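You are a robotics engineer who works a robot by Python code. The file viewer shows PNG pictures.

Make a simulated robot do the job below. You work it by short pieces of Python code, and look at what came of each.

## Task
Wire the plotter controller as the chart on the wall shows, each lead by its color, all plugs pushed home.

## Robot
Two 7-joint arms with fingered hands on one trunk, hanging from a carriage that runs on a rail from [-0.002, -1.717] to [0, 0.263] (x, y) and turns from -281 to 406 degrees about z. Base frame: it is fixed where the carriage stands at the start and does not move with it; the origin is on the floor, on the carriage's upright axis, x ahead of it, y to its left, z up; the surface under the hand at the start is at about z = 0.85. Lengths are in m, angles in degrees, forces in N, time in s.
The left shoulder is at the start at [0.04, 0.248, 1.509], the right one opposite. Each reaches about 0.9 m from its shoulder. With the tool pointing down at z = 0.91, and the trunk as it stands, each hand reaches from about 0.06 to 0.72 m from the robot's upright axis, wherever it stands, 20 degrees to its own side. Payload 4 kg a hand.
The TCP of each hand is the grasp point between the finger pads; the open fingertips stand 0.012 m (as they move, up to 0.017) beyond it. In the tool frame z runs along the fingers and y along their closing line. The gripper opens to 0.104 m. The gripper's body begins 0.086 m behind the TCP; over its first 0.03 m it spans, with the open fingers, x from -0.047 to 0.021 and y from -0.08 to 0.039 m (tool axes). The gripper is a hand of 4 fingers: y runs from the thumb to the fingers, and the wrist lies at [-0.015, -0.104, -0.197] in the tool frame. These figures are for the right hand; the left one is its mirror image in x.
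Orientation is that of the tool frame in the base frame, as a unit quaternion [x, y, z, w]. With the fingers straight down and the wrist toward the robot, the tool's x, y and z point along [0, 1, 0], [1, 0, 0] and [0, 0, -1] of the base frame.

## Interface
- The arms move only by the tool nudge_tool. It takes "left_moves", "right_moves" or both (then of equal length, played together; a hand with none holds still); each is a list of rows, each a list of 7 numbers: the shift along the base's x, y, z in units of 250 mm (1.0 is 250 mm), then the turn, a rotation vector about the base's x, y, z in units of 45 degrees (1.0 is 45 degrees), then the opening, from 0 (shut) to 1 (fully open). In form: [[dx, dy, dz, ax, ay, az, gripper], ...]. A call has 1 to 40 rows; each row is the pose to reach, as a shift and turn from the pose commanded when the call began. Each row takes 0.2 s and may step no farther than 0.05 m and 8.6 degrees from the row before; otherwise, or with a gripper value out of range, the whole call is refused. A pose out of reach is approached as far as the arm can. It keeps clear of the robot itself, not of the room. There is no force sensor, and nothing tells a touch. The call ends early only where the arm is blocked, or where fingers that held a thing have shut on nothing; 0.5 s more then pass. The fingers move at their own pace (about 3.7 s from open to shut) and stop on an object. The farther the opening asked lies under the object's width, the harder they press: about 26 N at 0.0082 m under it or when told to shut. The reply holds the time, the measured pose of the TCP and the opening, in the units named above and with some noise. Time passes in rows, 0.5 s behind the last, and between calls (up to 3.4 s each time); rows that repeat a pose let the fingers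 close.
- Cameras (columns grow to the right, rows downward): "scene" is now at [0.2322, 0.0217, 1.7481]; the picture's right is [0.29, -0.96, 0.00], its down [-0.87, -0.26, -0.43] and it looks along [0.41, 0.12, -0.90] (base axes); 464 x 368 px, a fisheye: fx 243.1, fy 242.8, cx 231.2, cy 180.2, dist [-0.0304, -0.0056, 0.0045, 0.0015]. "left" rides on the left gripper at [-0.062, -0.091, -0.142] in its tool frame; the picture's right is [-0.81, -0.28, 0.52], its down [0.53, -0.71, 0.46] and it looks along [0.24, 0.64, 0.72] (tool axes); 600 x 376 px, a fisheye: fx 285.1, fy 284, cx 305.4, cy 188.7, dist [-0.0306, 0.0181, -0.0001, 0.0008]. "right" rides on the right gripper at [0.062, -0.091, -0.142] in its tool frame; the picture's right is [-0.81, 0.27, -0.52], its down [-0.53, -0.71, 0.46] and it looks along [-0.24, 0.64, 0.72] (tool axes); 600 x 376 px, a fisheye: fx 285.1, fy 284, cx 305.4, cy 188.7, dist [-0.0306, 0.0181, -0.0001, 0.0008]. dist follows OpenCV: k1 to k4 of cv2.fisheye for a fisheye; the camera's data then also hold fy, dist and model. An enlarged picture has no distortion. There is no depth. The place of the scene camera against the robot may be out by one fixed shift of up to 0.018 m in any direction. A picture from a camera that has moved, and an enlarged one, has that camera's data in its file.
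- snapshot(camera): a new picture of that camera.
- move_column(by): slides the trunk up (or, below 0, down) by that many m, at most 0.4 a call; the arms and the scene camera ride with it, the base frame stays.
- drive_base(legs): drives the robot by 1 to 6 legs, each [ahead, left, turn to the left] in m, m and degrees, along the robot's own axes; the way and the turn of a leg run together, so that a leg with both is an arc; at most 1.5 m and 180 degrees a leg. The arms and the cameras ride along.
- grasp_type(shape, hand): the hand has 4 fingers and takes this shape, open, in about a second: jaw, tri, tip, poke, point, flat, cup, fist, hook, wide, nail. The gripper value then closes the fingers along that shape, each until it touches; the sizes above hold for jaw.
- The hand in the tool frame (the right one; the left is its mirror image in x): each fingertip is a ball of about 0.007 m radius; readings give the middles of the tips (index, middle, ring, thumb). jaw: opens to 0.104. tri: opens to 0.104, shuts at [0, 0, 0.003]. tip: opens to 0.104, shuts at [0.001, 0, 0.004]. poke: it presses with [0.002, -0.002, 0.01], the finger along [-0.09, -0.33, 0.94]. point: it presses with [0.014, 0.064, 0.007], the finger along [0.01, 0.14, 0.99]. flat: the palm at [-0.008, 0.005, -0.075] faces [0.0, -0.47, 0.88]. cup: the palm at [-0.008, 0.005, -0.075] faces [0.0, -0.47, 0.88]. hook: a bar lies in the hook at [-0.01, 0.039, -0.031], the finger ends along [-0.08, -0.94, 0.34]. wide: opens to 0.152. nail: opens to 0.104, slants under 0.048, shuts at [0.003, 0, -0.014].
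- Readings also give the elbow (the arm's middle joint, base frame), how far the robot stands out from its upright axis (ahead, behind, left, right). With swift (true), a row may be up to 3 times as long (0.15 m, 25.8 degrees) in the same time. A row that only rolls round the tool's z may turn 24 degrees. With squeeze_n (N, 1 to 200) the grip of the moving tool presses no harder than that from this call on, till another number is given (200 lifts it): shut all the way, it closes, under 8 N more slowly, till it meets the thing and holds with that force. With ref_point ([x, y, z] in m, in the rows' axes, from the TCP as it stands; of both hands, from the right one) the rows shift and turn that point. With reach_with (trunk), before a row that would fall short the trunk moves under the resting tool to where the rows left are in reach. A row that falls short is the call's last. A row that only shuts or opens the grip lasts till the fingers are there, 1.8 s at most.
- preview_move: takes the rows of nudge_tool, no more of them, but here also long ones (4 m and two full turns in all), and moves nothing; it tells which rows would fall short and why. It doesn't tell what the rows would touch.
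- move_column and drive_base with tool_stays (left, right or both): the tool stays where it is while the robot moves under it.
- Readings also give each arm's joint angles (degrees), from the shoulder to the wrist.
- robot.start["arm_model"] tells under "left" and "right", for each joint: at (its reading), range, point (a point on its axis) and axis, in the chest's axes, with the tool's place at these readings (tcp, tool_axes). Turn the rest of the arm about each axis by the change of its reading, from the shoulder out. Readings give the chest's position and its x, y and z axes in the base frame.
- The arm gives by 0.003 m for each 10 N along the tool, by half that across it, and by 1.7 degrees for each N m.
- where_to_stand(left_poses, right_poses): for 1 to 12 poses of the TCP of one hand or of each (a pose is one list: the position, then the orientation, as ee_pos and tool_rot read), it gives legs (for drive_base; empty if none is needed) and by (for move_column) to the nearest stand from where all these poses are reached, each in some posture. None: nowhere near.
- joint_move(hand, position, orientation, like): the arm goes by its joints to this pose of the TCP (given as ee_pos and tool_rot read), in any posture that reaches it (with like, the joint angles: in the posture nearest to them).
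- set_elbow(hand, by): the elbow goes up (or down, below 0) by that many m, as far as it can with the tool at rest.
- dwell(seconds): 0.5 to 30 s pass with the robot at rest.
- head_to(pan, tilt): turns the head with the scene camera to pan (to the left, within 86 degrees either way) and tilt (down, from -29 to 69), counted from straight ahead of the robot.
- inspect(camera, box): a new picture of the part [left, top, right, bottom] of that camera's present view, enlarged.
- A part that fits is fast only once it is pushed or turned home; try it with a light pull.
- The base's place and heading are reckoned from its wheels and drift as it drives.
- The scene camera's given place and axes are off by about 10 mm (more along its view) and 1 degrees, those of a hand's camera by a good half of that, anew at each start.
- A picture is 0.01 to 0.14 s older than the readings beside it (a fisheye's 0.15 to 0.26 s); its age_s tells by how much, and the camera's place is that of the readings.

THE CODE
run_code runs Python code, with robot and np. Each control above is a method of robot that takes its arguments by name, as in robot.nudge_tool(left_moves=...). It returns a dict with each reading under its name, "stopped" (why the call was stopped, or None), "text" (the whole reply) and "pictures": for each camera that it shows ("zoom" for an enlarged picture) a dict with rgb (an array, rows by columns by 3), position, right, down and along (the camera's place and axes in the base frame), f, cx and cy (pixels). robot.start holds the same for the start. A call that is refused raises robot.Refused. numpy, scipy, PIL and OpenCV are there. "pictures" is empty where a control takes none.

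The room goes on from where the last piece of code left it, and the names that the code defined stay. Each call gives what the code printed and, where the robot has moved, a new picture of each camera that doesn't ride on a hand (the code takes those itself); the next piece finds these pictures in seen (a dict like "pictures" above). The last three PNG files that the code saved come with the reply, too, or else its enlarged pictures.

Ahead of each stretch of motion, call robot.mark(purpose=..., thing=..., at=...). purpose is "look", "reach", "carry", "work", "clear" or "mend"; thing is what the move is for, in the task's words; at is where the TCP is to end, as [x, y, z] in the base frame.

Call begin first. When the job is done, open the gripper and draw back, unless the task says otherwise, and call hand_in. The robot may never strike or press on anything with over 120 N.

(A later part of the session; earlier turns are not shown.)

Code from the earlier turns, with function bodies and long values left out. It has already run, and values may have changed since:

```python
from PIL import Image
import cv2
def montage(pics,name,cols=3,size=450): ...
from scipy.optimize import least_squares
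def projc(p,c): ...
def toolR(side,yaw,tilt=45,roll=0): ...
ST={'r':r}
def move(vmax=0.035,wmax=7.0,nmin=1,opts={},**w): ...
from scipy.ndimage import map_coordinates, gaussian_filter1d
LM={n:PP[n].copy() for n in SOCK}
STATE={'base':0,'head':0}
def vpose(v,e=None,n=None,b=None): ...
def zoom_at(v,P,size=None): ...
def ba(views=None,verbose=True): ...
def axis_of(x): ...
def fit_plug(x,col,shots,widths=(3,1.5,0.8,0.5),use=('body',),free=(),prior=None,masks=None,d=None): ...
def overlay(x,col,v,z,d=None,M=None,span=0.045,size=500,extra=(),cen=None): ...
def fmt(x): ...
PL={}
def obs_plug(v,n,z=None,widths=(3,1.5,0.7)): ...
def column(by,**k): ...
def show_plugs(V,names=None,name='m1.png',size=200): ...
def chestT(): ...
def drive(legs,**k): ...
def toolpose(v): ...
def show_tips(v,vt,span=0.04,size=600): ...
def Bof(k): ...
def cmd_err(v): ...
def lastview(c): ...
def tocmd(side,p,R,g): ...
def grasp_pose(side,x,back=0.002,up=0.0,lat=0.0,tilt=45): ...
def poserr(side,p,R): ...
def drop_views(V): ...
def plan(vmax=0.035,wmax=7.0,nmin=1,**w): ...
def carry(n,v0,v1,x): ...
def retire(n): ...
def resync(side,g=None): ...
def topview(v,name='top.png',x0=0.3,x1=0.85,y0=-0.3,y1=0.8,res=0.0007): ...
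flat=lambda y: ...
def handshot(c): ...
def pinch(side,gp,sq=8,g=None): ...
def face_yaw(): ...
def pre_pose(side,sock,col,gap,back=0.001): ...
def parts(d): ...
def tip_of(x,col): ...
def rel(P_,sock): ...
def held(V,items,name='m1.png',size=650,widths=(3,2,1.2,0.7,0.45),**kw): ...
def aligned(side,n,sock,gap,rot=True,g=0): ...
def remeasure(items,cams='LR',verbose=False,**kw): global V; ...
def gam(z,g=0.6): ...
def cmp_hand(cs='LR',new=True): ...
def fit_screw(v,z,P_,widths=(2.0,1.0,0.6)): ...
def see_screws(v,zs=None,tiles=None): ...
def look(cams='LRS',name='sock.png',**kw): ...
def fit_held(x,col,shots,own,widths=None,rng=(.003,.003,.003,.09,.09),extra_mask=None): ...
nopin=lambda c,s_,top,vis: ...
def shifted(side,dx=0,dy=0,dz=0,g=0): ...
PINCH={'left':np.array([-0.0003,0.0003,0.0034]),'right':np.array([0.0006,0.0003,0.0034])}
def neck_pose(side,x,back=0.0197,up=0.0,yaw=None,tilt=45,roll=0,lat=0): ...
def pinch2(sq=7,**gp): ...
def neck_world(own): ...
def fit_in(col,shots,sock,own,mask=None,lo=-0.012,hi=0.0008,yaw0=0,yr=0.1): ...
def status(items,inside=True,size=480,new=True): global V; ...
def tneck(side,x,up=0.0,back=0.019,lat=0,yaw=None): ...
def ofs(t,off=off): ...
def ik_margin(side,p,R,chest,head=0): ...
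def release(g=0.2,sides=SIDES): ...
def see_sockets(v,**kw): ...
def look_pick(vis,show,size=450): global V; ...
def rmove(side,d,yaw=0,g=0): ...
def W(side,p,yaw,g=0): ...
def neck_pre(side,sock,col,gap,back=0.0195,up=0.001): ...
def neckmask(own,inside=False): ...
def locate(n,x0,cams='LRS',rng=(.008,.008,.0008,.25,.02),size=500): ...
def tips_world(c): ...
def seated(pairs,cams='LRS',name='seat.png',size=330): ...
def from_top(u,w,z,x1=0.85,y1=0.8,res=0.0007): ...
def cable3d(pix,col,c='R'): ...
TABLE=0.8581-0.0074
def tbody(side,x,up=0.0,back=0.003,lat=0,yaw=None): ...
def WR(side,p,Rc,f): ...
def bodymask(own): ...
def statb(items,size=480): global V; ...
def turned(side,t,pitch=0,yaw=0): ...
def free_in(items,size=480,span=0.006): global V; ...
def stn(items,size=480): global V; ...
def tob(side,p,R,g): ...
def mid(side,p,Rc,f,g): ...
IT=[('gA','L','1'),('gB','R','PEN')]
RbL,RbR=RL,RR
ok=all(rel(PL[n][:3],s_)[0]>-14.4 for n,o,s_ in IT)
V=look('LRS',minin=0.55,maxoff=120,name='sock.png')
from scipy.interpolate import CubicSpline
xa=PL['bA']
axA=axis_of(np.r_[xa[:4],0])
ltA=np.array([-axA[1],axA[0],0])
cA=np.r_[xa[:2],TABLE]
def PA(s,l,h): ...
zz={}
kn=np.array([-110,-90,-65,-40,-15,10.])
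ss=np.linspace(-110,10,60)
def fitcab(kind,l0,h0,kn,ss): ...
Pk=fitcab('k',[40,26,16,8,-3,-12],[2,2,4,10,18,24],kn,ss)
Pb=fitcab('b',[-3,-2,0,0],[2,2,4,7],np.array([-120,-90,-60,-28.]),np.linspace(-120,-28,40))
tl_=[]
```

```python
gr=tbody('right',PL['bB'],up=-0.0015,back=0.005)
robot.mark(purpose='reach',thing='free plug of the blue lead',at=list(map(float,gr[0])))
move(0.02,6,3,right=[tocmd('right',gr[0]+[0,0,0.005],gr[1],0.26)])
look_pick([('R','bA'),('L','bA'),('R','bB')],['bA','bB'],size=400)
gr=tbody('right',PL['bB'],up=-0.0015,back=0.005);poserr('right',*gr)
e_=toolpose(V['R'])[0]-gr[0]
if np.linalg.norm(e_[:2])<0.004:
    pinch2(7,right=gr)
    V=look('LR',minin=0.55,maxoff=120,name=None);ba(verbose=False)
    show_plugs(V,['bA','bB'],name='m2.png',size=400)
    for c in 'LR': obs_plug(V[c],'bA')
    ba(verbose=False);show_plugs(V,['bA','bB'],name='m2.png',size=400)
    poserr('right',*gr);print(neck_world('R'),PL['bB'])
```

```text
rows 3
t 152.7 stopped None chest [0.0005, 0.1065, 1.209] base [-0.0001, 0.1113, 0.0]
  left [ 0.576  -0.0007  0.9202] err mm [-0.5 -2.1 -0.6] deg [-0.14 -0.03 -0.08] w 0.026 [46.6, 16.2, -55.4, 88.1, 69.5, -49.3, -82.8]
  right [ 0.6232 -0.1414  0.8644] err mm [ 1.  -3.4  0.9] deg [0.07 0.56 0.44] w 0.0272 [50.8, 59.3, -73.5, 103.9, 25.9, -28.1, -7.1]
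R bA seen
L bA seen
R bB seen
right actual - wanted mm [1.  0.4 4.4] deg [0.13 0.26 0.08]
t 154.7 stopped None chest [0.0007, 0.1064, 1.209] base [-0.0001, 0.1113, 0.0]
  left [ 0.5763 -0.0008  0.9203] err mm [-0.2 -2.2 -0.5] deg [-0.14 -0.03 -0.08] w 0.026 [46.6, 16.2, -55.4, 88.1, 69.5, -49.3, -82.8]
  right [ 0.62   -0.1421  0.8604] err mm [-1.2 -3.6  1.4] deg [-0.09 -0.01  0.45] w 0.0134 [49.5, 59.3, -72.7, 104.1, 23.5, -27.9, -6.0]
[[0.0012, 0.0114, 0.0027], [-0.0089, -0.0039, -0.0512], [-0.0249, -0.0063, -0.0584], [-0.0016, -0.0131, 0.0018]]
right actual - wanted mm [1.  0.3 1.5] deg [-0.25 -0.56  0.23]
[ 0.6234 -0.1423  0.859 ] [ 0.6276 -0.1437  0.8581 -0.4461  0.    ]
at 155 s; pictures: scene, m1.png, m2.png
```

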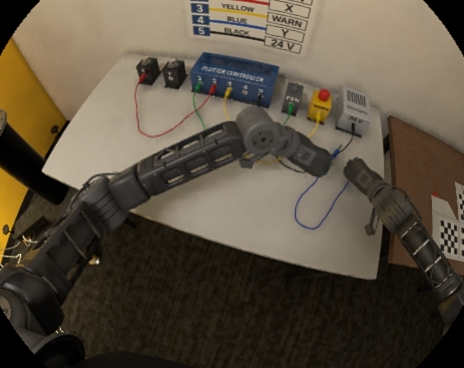

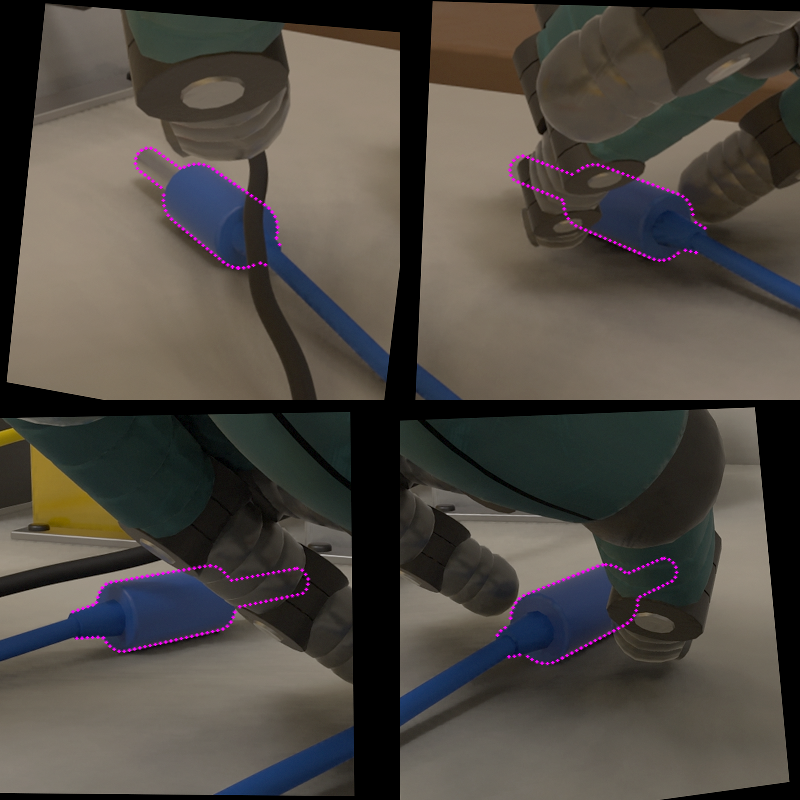

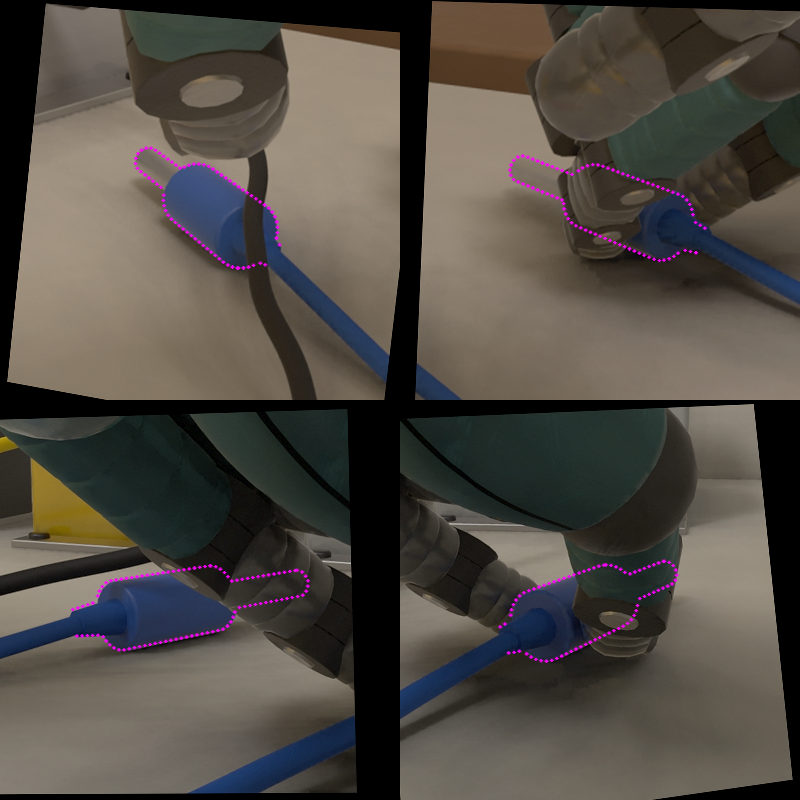

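```python
retire('bB');VR0=V['R']
RbL=toolR('left',np.degrees(PL['bA'][3]),45,-3)
def LA(s,l,h,g=0.25): return tocmd('left',PA(s,l,h)-RbL.apply(PINCH['left']),RbL,g)
wl=[LA(-106,18,58),LA(-96,-10,28),LA(-88,-11,11),LA(-72,-3,9.5),LA(-48,0,9.5)]
d_=-ltA*0.047+[0,0,0.028]
wr=[rmove('right',d_*[0.45,0.45,0.7]),rmove('right',d_*0.9),rmove('right',d_),rmove('right',d_),rmove('right',d_)]
t=robot.preview_move(**plan(0.02,6,left=wl,right=wr))['text'];print(t)
if t.startswith('every row'):
    robot.mark(purpose='reach',thing='blue plug that lies under the black cable',at=list(map(float,LA(-5,0,7)[0])))
    move(0.02,6,left=wl,right=wr)
    V=look('LRS',minin=0.55,maxoff=120,name=None);ba(verbose=False)
    def scene3(s=-25,span=0.07,name='m2.png'):
        tl_=[]
        for c in 'LRS':
            v=V[c];cen=PA(s,0,10);z=zoom_at(v,cen,max(44,span*2.6*285/np.linalg.norm(cen-v['o'])))
            tl_.append(overlay(PL['bA'],'b',v,z,span=span,size=660,cen=cen))
        montage(tl_,name,3,660)
    scene3();e=neck_world('L')-cA;print('left pinch s,l,h',np.round([e@axA*1e3,e@ltA*1e3,e[2]*1e3],1),ST['r']['right_fingertips'][::3])
```

```text
every row is in reach
left fingertips at the last pose, as now bent (base frame): [[0.611, -0.068, 0.862], [0.596, -0.032, 0.903], [0.602, -0.031, 0.921], [0.628, -0.031, 0.861]]
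right fingertips at the last pose, as now bent (base frame): [[0.606, -0.174, 0.884], [0.57, -0.176, 0.929], [0.574, -0.181, 0.946], [0.597, -0.197, 0.886]]
rows 8
t 156.8 stopped None chest [0.0005, 0.1065, 1.209] base [-0.0001, 0.1113, 0.0]
  left [ 0.6165 -0.0487  0.8618] err mm [-0.9 -1.2 -2.9] deg [-0.06  0.18 -0.43] w 0.026 [48.7, 3.9, -56.7, 65.6, 74.1, -44.6, -96.7]
  right [ 0.5998 -0.1854  0.8872] err mm [-1.1 -4.6  0.2] deg [-0.14  0.26  0.42] w 0.0119 [51.2, 68.5, -73.4, 109.4, 30.0, -25.0, -9.2]
left pinch s,l,h [-49.1   0.6   9. ] [[0.0016, 0.0117, 0.0038], [-0.0012, -0.014, 0.0031]]
at 157 s; pictures: scene, m2.png
```

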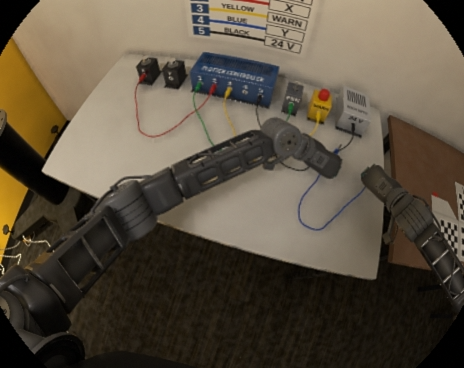

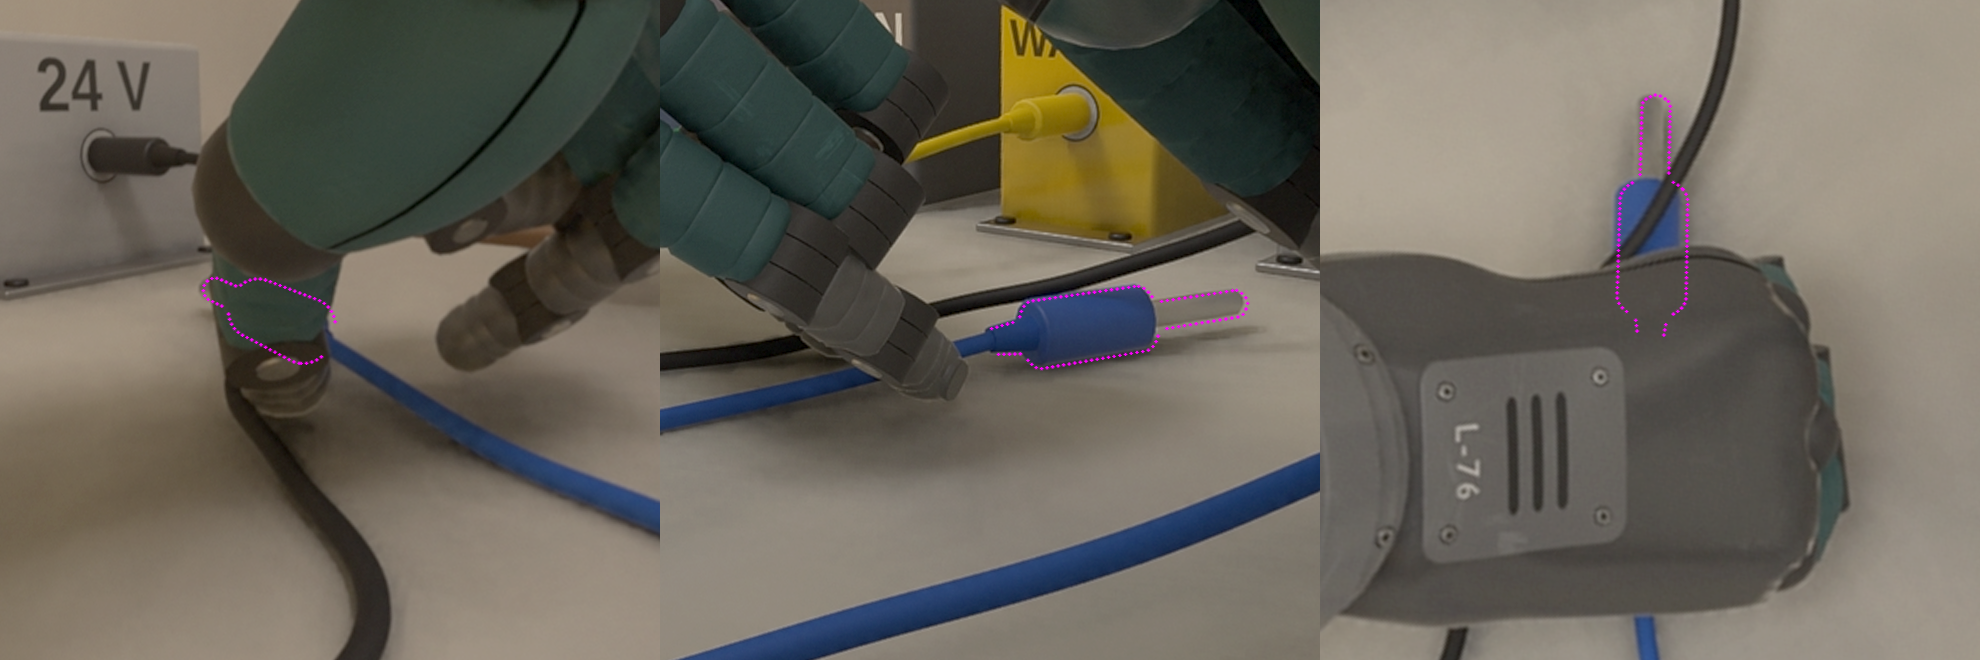

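```python
retire('bA')
move(0.016,6,3,left=[LA(-5,1.2,9.0)])
V=look('LRS',minin=0.55,maxoff=120,name=None);ba(verbose=False)
scene3(-10,0.055);e=neck_world('L')-cA;print('left pinch s,l,h',np.round([e@axA*1e3,e@ltA*1e3,e[2]*1e3],1),ST['r']['right_fingertips'][::3],list(V['L']['obs']))
```

```text
rows 3
t 157.9 stopped None chest [0.0003, 0.1066, 1.2086] base [-0.0001, 0.1113, 0.0]
  left [ 0.6576 -0.0671  0.863 ] err mm [-0.2 -1.3 -1.5] deg [-0.11  0.01 -0.04] w 0.026 [55.3, -3.5, -57.6, 48.5, 83.3, -42.4, -107.1]
  right [ 0.5996 -0.1852  0.887 ] err mm [-1.3 -4.4 -0. ] deg [-0.14  0.26  0.42] w 0.0119 [51.3, 68.5, -73.4, 109.4, 30.1, -25.0, -9.3]
left pinch s,l,h [-6.1  2.6 10.2] [[0.0016, 0.0117, 0.0038], [-0.0012, -0.014, 0.0031]] ['s24l']
at 158 s; pictures: scene, m2.png
```

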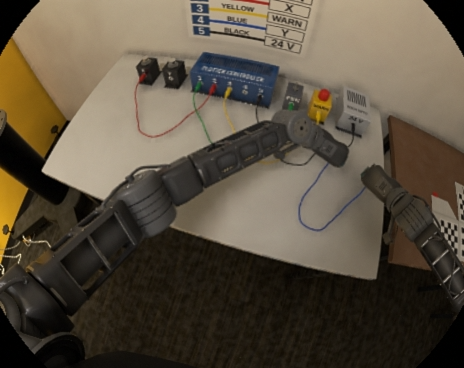

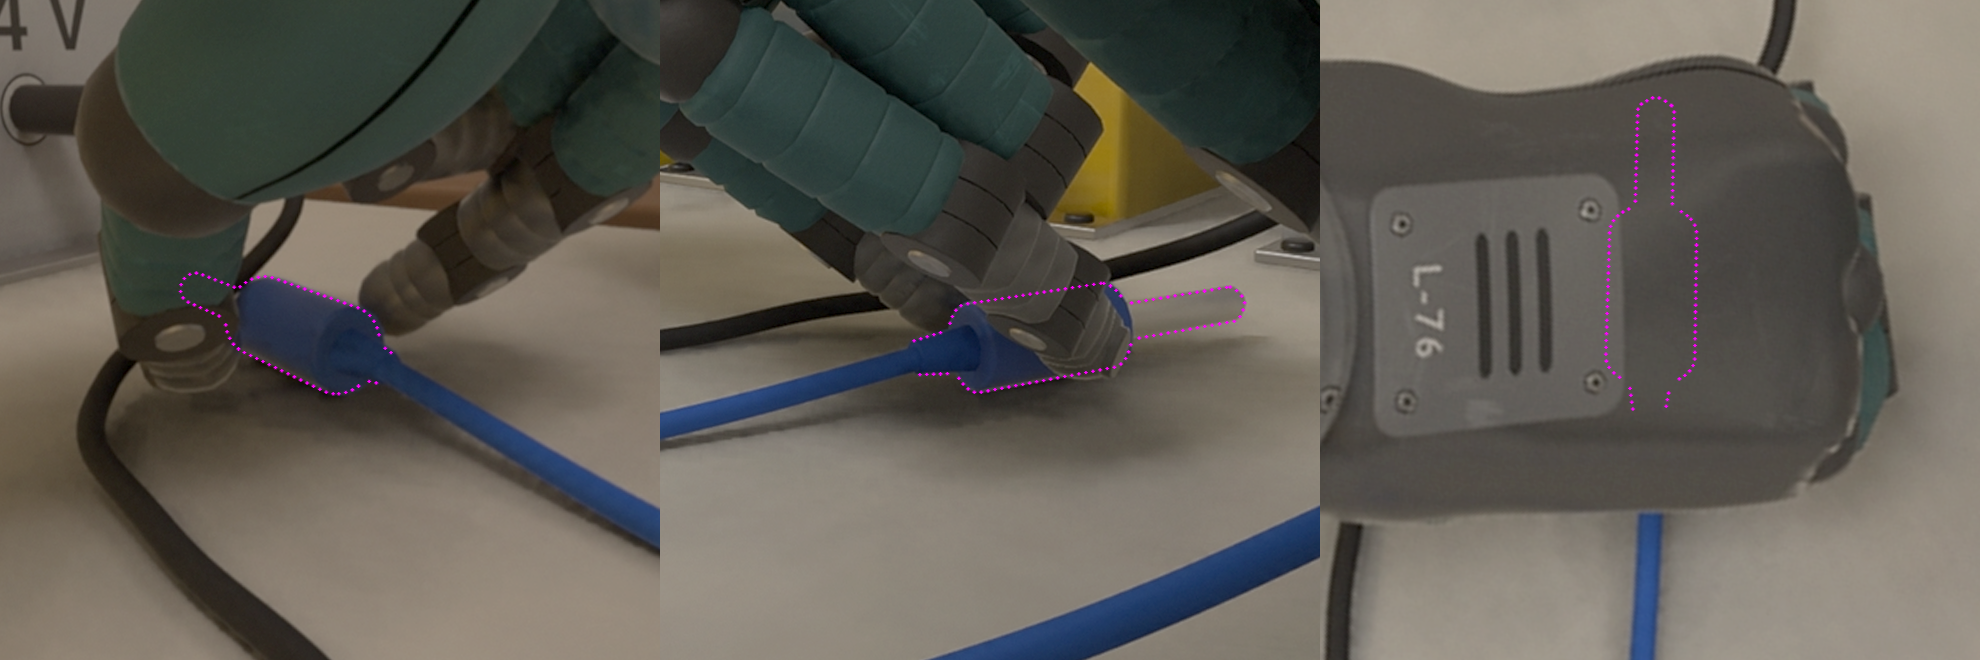

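```python
gl=tbody('left',PL['bA'],up=-0.0016,back=0.006,lat=0.0008)
pinch2(7,left=gl)
V=look('LRS',minin=0.55,maxoff=120,name=None);ba(verbose=False)
scene3(-10,0.045);e=neck_world('L')-cA;print('left pinch s,l,h',np.round([e@axA*1e3,e@ltA*1e3,e[2]*1e3],1),ST['r']['right_fingertips'][::3],list(V['L']['obs']))
VL0=V['L']
```

```text
t 160.0 stopped None chest [0.0007, 0.1065, 1.2095] base [-0.0001, 0.1113, 0.0]
  left [ 0.6582 -0.0709  0.8597] err mm [ 0.7 -3.7  0.1] deg [-0.33 -0.34 -0.01] w 0.0076 [56.5, -3.4, -60.8, 47.3, 86.9, -40.6, -108.0]
  right [ 0.6003 -0.1851  0.8872] err mm [-0.6 -4.3  0.2] deg [-0.14  0.26  0.42] w 0.0119 [51.2, 68.4, -73.4, 109.3, 29.9, -24.9, -9.2]
[[-0.0005, 0.0113, 0.0034], [0.0089, -0.004, -0.0517], [0.0242, -0.007, -0.0608], [0.0025, -0.0148, 0.0034]]
left pinch s,l,h [-2.2  1.6  7.5] [[0.0016, 0.0117, 0.0038], [-0.0012, -0.014, 0.0031]] ['s24l']
at 160 s; pictures: scene, m2.png
```

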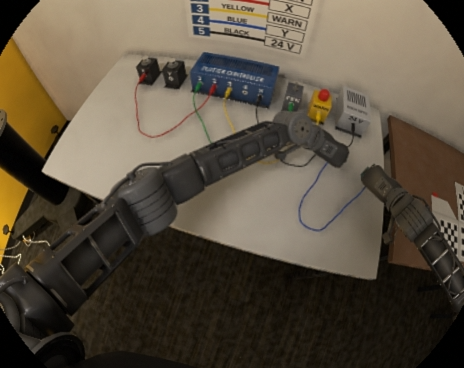

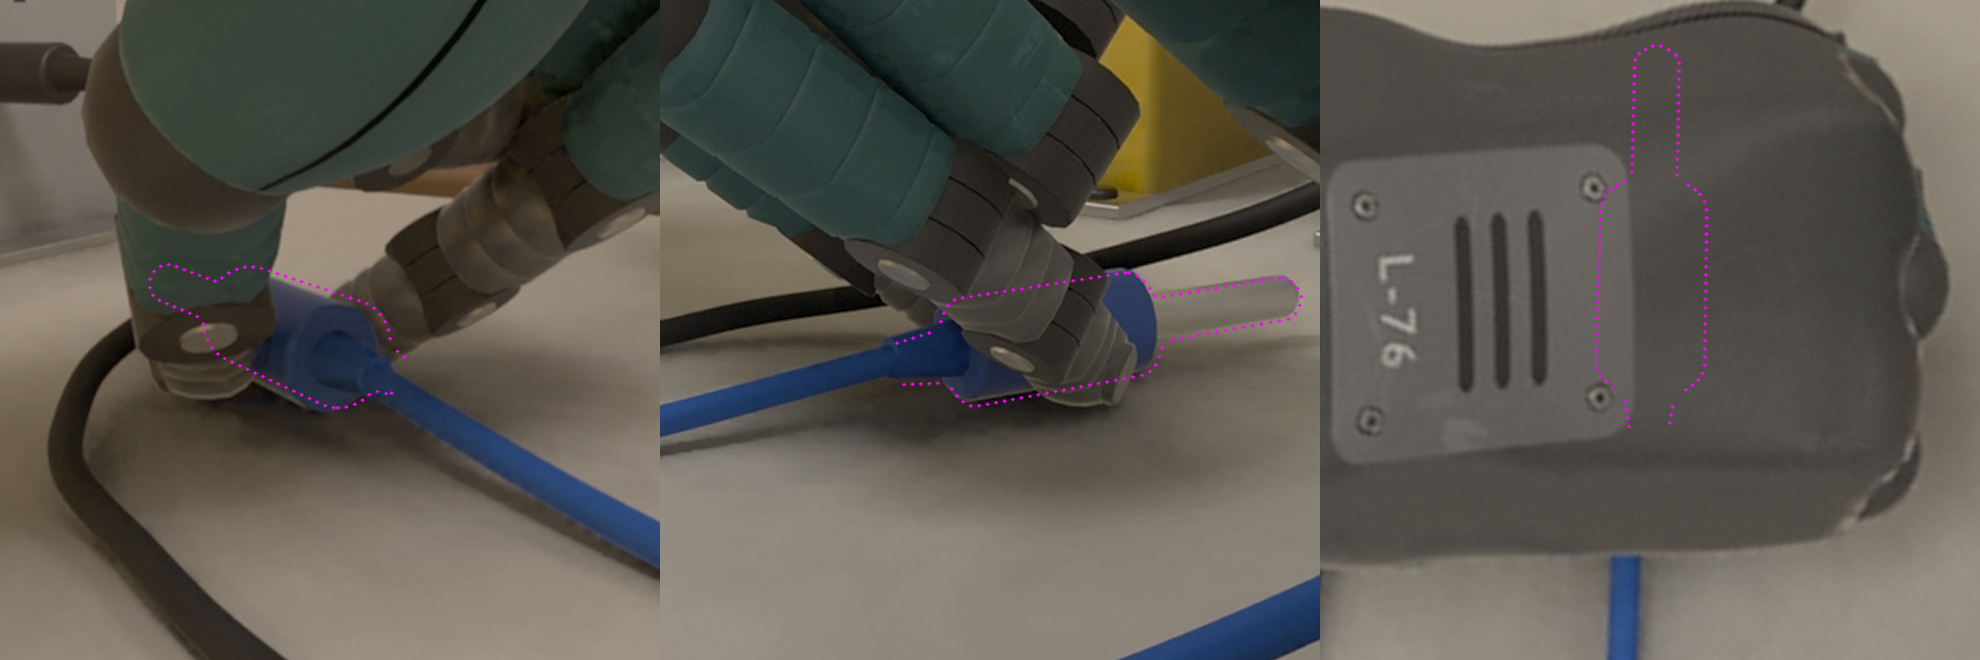

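```python
def dv(s,l,h): return (axA*s+ltA*l+[0,0,h])*1e-3
wl=[rmove('left',dv(-15,-3,4)),rmove('left',dv(-52,-16,6)),rmove('left',dv(-70,-18,28)),rmove('left',dv(-70,-8,75),yaw=4)]
wr=[rmove('right',dv(-12,-3,3)),rmove('right',dv(-40,-14,8)),rmove('right',dv(-52,-15,22)),rmove('right',dv(-45,-5,55),yaw=4)]
t=robot.preview_move(**plan(0.02,6,left=wl,right=wr))['text'];print(t)
if t.startswith('every row'):
    robot.mark(purpose='carry',thing='blue lead, out from under the black cable',at=list(map(float,wl[-1][0])))
    move(0.02,6,left=wl,right=wr)
    print(ST['r']['left_fingertips'][::3],ST['r']['right_fingertips'][::3])
    a=robot.snapshot(camera='left')['pictures']['left']['rgb'];b=robot.snapshot(camera='right')['pictures']['right']['rgb']
    Image.fromarray(np.hstack([a,b])).resize((1800,564)).save('hands.png')
```

```text
every row is in reach
left fingertips at the last pose, as now bent (base frame): [[0.589, -0.057, 0.931], [0.565, -0.029, 0.977], [0.571, -0.027, 0.994], [0.599, -0.034, 0.933]]
right fingertips at the last pose, as now bent (base frame): [[0.563, -0.158, 0.939], [0.525, -0.163, 0.986], [0.529, -0.167, 1.003], [0.555, -0.183, 0.94]]
rows 7
t 162.0 stopped None chest [0.0004, 0.1065, 1.2089] base [-0.0001, 0.1113, 0.0]
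  left [ 0.5906 -0.0461  0.9344] err mm [-0.4 -1.9 -0.2] deg [-0.32 -0.21 -0.24] w 0.0084 [56.4, 12.1, -66.0, 82.2, 67.3, -42.0, -71.1]
  right [ 0.5564 -0.1699  0.941 ] err mm [-1.7 -4.  -1. ] deg [0.4  0.26 0.22] w 0.0109 [53.4, 76.2, -71.1, 121.2, 38.8, -27.8, -14.5]
[[-0.0005, 0.0113, 0.0034], [0.0009, -0.0152, 0.0031]] [[0.0016, 0.0117, 0.0038], [-0.0012, -0.014, 0.0031]]
at 162 s; pictures: scene, hands.png
```

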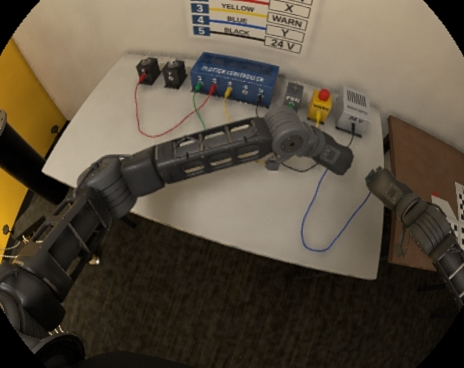

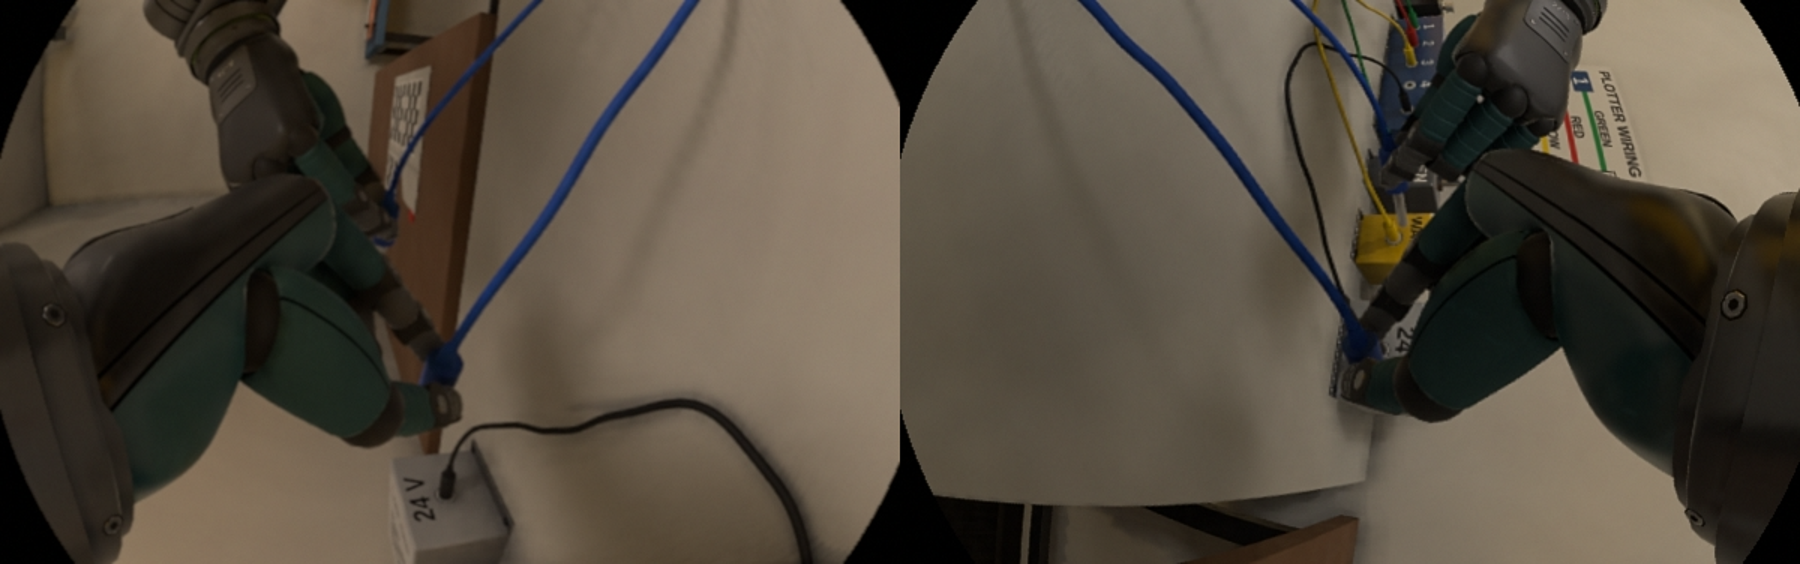

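```python
wl=[tob('left',[0.598,0.04,0.995],toolR('left',-18,44,-3),0),tob('left',[0.612,0.355,1.03],toolR('left',-8,41,-3),0)]
wr=[tob('right',[0.58,-0.11,0.995],toolR('right',-14,44,3),0),tob('right',[0.612,0.108,1.03],toolR('right',7,42,3),0)]
t=robot.preview_move(**plan(0.036,6,left=wl,right=wr))['text'];print(t)
if t.startswith('every row'):
    robot.mark(purpose='carry',thing='blue lead to sockets Y and 4',at=[0.722,0.505,0.894])
    move(0.036,6,left=wl,right=wr)
    drive([[0,0.14,0]])
    print(ST['r']['left_fingertips'][::3],ST['r']['right_fingertips'][::3])
```

```text
every row is in reach
left fingertips at the last pose, as now bent (base frame): [[0.612, 0.341, 1.027], [0.584, 0.362, 1.076], [0.592, 0.364, 1.093], [0.617, 0.367, 1.028]]
right fingertips at the last pose, as now bent (base frame): [[0.612, 0.119, 1.026], [0.583, 0.097, 1.075], [0.59, 0.096, 1.092], [0.616, 0.093, 1.027]]
rows 12
t 164.8 stopped None chest [0.0006, 0.1063, 1.2087] base [-0.0001, 0.1113, 0.0]
  left [0.6131 0.3489 1.029 ] err mm [ 0.8 -5.  -1.8] deg [-0.14  0.04 -0.25] w 0.0084 [50.3, 58.0, -42.3, 98.2, 100.4, -57.1, -87.3]
  right [0.6103 0.1069 1.0301] err mm [-2.6 -2.4  0.5] deg [-0.25  0.37  0.29] w 0.0108 [75.0, 36.8, -75.7, 100.2, 73.4, -41.8, -47.1]
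t 166.6 stopped None chest [-0.0, 0.2463, 1.2098] base [0.0013, 0.2469, 0.0]
  left [0.6126 0.4917 1.0299] err mm [ 1.4 -3.3 -0.9] deg [-0.07  0.04 -0.21] w 0.0084 [50.3, 58.0, -42.3, 98.2, 100.4, -57.1, -87.3]
  right [0.611  0.2483 1.0301] err mm [-1.3 -2.1  0.5] deg [-0.29  0.36  0.29] w 0.0108 [74.9, 36.8, -75.7, 100.2, 73.4, -41.7, -47.0]
[[-0.0005, 0.0113, 0.0034], [0.0009, -0.0152, 0.0031]] [[0.0016, 0.0117, 0.0038], [-0.0012, -0.014, 0.0031]]
at 167 s; pictures: scene
```

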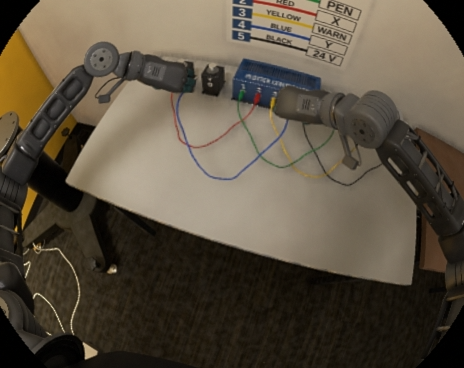

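```python
PL['bB']=carry('bB',VR0,lastview('R'),PL['bB'])
IT=[('bA','L','Y'),('bB','R','4')]
PL['bA'][4]=0.1;PL['bB'][4]=0.1;PL['bA'][3]+=0.08;PL['bB'][3]-=0.08
remeasure(IT,cams='LRS',rng=(.004,.004,.004,.16,.2),size=480)
print(Bof(V['L']['base'])[1],[np.round(cmd_err(V[c])[0]*1e3,1) for c in 'LR'])
```

```text
bA tip [-116.33  -16.57  133.56] front [-145.45  -11.42  134.95] yaw -10.0 pitch -2.7 dz 0.55 5.33
    in tool [ 1.83 -1.99  6.06] [0.727 0.033 0.685]
bB tip [-113.88   14.47  135.84] front [-143.16   10.12  136.32] yaw 8.5 pitch -0.9 dz 0.29 4.46
    in tool [-2.76 -0.48  6.99] [-0.733  0.022  0.68 ]
[0.0008 0.0022 0.    ] [array([-0.3, -3.5, -1.2]), array([-1.2, -1.7,  1. ])]
at 167 s; pictures: sock.png, m1.png
```

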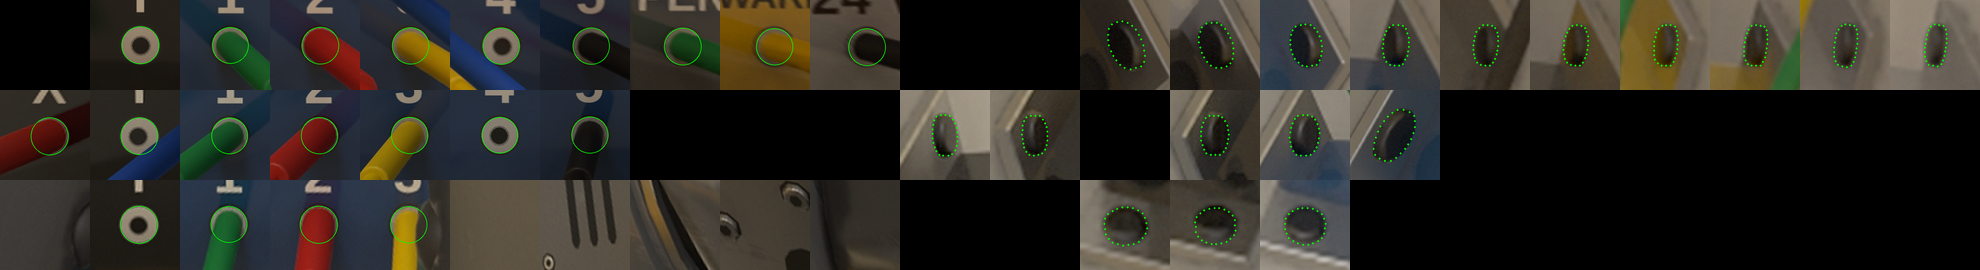

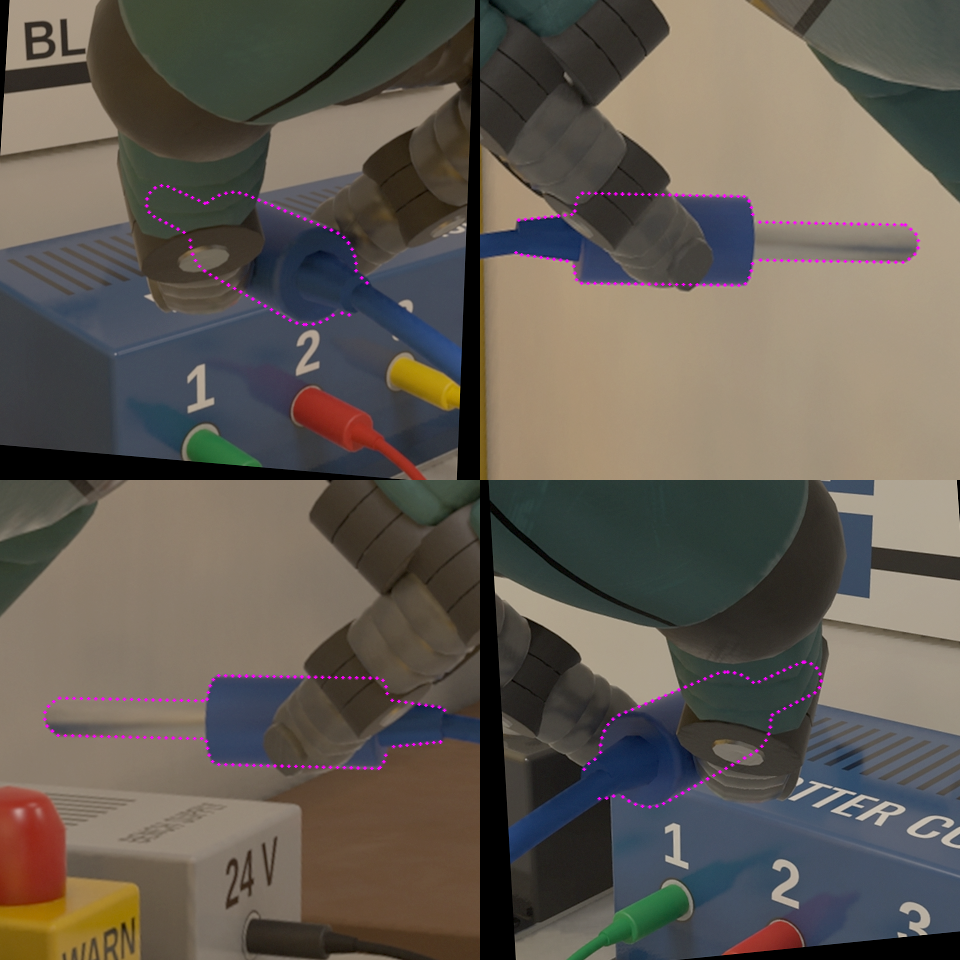

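```python
fl=aligned('left','bA','Y',0.008);fr_=aligned('right','bB','4',0.008)
wl=[WR('left',[0.672,0.503,0.95],fl[1],0.7),fl];wr=[WR('right',[0.672,0.244,0.95],fr_[1],0.7),fr_]
t=robot.preview_move(**plan(0.03,6,left=wl,right=wr))['text'];print(t)
if t.startswith('every row'):
    robot.mark(purpose='carry',thing='blue lead to sockets Y and 4',at=list(map(float,fl[0])))
    move(0.03,6,left=wl,right=wr);STATE['base']+=1
    print(ST['r']['left_fingertips'][::3],ST['r']['right_fingertips'][::3])
    remeasure(IT,cams='LRS',rng=(.004,.004,.004,.1,.1),size=480)
    print(Bof(V['L']['base'])[1],[np.round(cmd_err(V[c])[0]*1e3,1) for c in 'LR'])
```

```text
every row is in reach
left fingertips at the last pose, as now bent (base frame): [[0.722, 0.489, 0.891], [0.688, 0.504, 0.939], [0.695, 0.508, 0.956], [0.722, 0.515, 0.892]]
right fingertips at the last pose, as now bent (base frame): [[0.718, 0.253, 0.89], [0.686, 0.235, 0.939], [0.692, 0.233, 0.955], [0.718, 0.227, 0.891]]
rows 6
t 168.9 stopped None chest [0.0004, 0.2473, 1.2094] base [0.0013, 0.2472, 0.0]
  left [0.7191 0.5    0.8954] err mm [ 0.1 -2.8  0.5] deg [ 0.04 -0.21 -0.23] w 0.0076 [48.0, 40.1, -45.6, 70.9, 92.0, -45.1, -99.6]
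  right [0.7156 0.2416 0.8942] err mm [-2.  -1.4  1.3] deg [-0.43  0.6   0.37] w 0.011 [66.2, 23.2, -78.4, 70.3, 72.4, -28.4, -58.9]
[[-0.0009, 0.0117, 0.0043], [0.0015, -0.0143, 0.003]] [[0.0016, 0.0117, 0.0038], [-0.0012, -0.014, 0.0031]]
bA tip [-8.03 -0.28  0.28] front [-37.62  -0.9    0.51] yaw 1.2 pitch -0.4 dz 0.18 6.09
    in tool [ 2.35 -1.08  6.72] [0.721 0.01  0.693]
bB tip [-9.29 -1.31 -0.83] front [-38.89  -1.07  -0.23] yaw -0.5 pitch -1.2 dz 0.07 5.24
    in tool [-2.89 -0.42  6.92] [-0.721  0.01   0.693]
[-0.0001  0.002   0.    ] [array([-0.9, -2.7, -0.5]), array([-2. , -1.4,  0.9])]
at 169 s; pictures: scene, sock.png, m1.png
```

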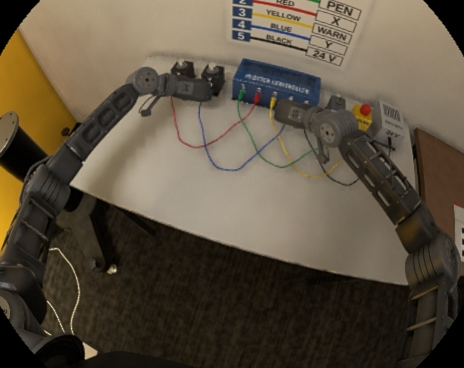

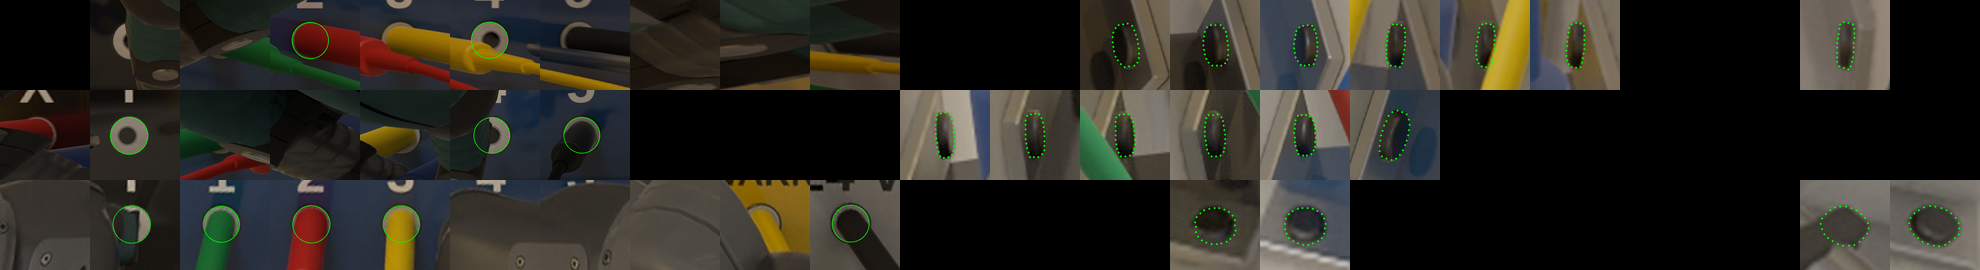

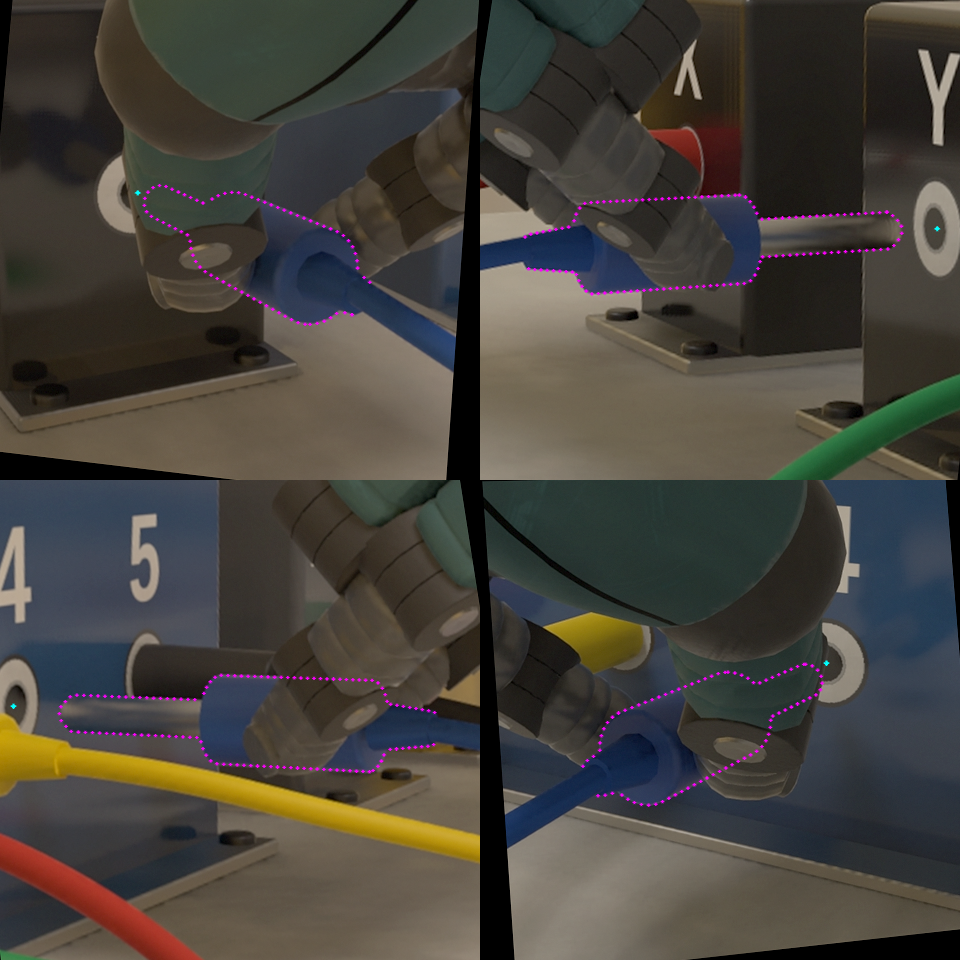

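```python
robot.mark(purpose='work',thing='push the blue plugs home in Y and 4',at=list(map(float,aligned('left','bA','Y',-0.0296)[0])))
move(0.006,3,3,left=[aligned('left','bA','Y',0.003),aligned('left','bA','Y',-0.008)],right=[aligned('right','bB','4',0.003),aligned('right','bB','4',-0.008)])
statb(IT)
```

```text
rows 3
t 170.6 stopped None chest [0.0003, 0.2473, 1.2096] base [0.0013, 0.2473, 0.0]
  left [0.7352 0.501  0.8938] err mm [ 0.2 -3.1 -0.5] deg [0.06 0.21 0.01] w 0.0076 [50.2, 36.8, -44.9, 64.3, 93.8, -47.3, -104.8]
  right [0.7338 0.2414 0.8922] err mm [-1.  -2.5 -0.6] deg [-0.46  0.39  0.49] w 0.0109 [67.1, 20.7, -78.8, 64.7, 78.2, -26.8, -66.3]
[[-0.0009, 0.0117, 0.0043], [0.0015, -0.0143, 0.003]] [[0.0016, 0.0117, 0.0038], [-0.0012, -0.014, 0.0031]]
bA tip [8.2  0.11 0.09] front [-21.4    0.26   0.15] yaw -0.3 pitch -0.1 5.59 | centre [-35.4    0.34   0.18] fingers [-38.75   0.47   0.79] | give [-1.1 -2.  -0.5]
bB tip [ 9.3  -0.43  0.48] front [-20.3   -0.31   0.16] yaw -0.2 pitch 0.6 4.94 | centre [-34.3   -0.25   0.01] fingers [-39.    -1.13   0.46] | give [-1.2 -1.4  1. ]
at 171 s; pictures: scene, m1.png
```

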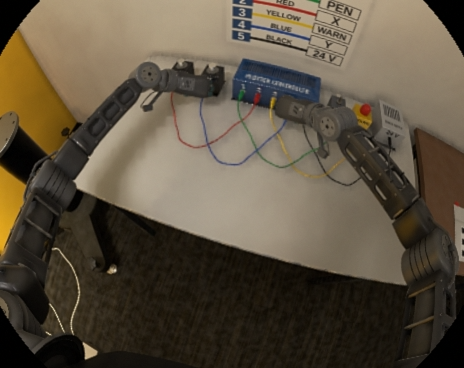

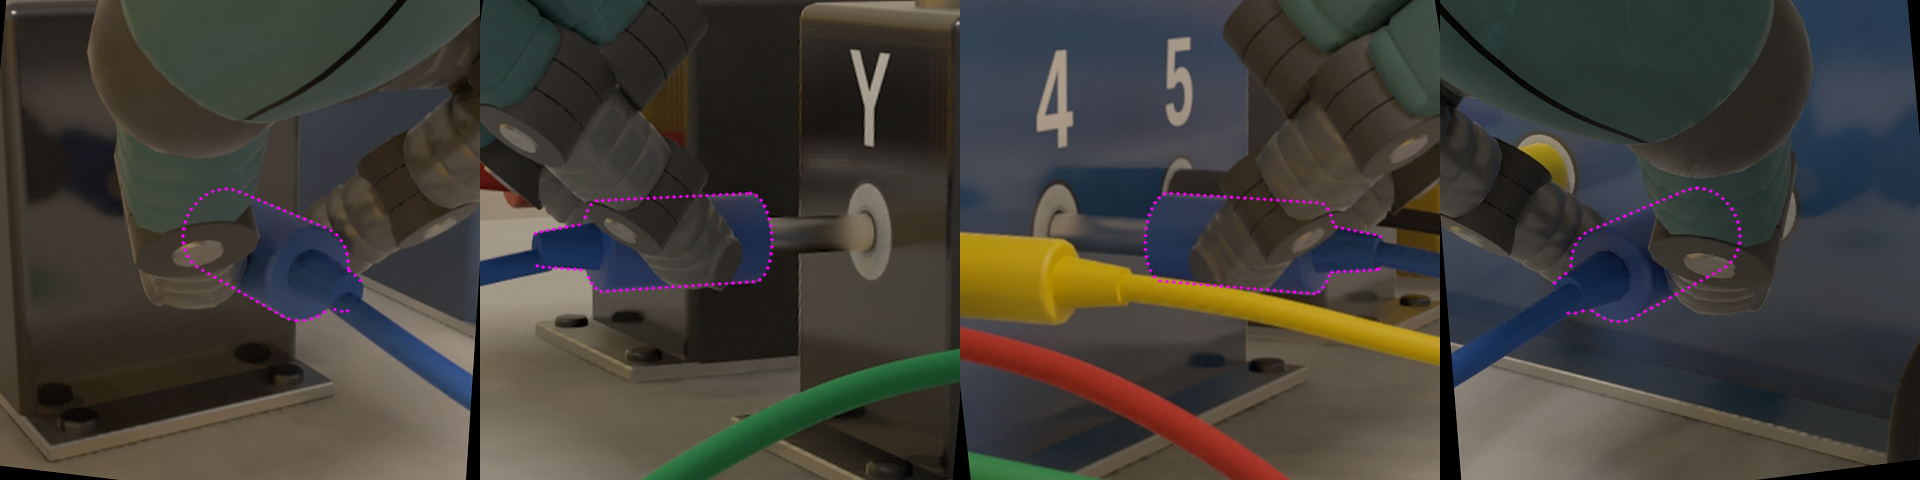

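```python
move(0.004,3,3,opts=dict(squeeze_n=12),left=[shifted('left',1.7,-0.1,0),shifted('left',5.4,-0.2,1.5),shifted('left',13.4,-0.2,1.5)],right=[shifted('right',0.6,0,0.1),shifted('right',4.5,-0.5,1.9),shifted('right',12.5,-0.5,1.9)])
statb(IT)
```

```text
rows 5
t 172.3 stopped None chest [-0.0005, 0.2473, 1.21] base [0.0013, 0.2473, 0.0]
  left [0.7451 0.5016 0.8953] err mm [-3.3 -2.2 -0.5] deg [-0.22  0.2  -0.23] w 0.0062 [52.0, 34.4, -44.4, 59.9, 94.4, -48.4, -107.3]
  right [0.7427 0.242  0.8939] err mm [-4.6 -1.4 -0.8] deg [-0.24  0.64  0.59] w 0.0105 [67.2, 18.8, -77.5, 60.8, 81.7, -27.7, -71.1]
[[-0.001, 0.0105, 0.0058], [0.0004, -0.0129, 0.0024]] [[0.0006, 0.0111, 0.0042], [-0.001, -0.0129, 0.0028]]
bA tip [17.81 -0.16  0.24] front [-11.78  -0.08  -0.36] yaw -0.2 pitch 1.1 5.94 | centre [-25.78  -0.04  -0.64] fingers [-27.49  -0.58  -1.02] | give [-3.  -2.7 -3. ]
bB tip [17.38 -0.51  0.3 ] front [-12.22  -0.29   0.49] yaw -0.4 pitch -0.4 4.36 | centre [-26.22  -0.2    0.59] fingers [-29.79  -0.87   1.35] | give [-4.9 -0.9 -0.3]
at 172 s; pictures: scene, m1.png
```

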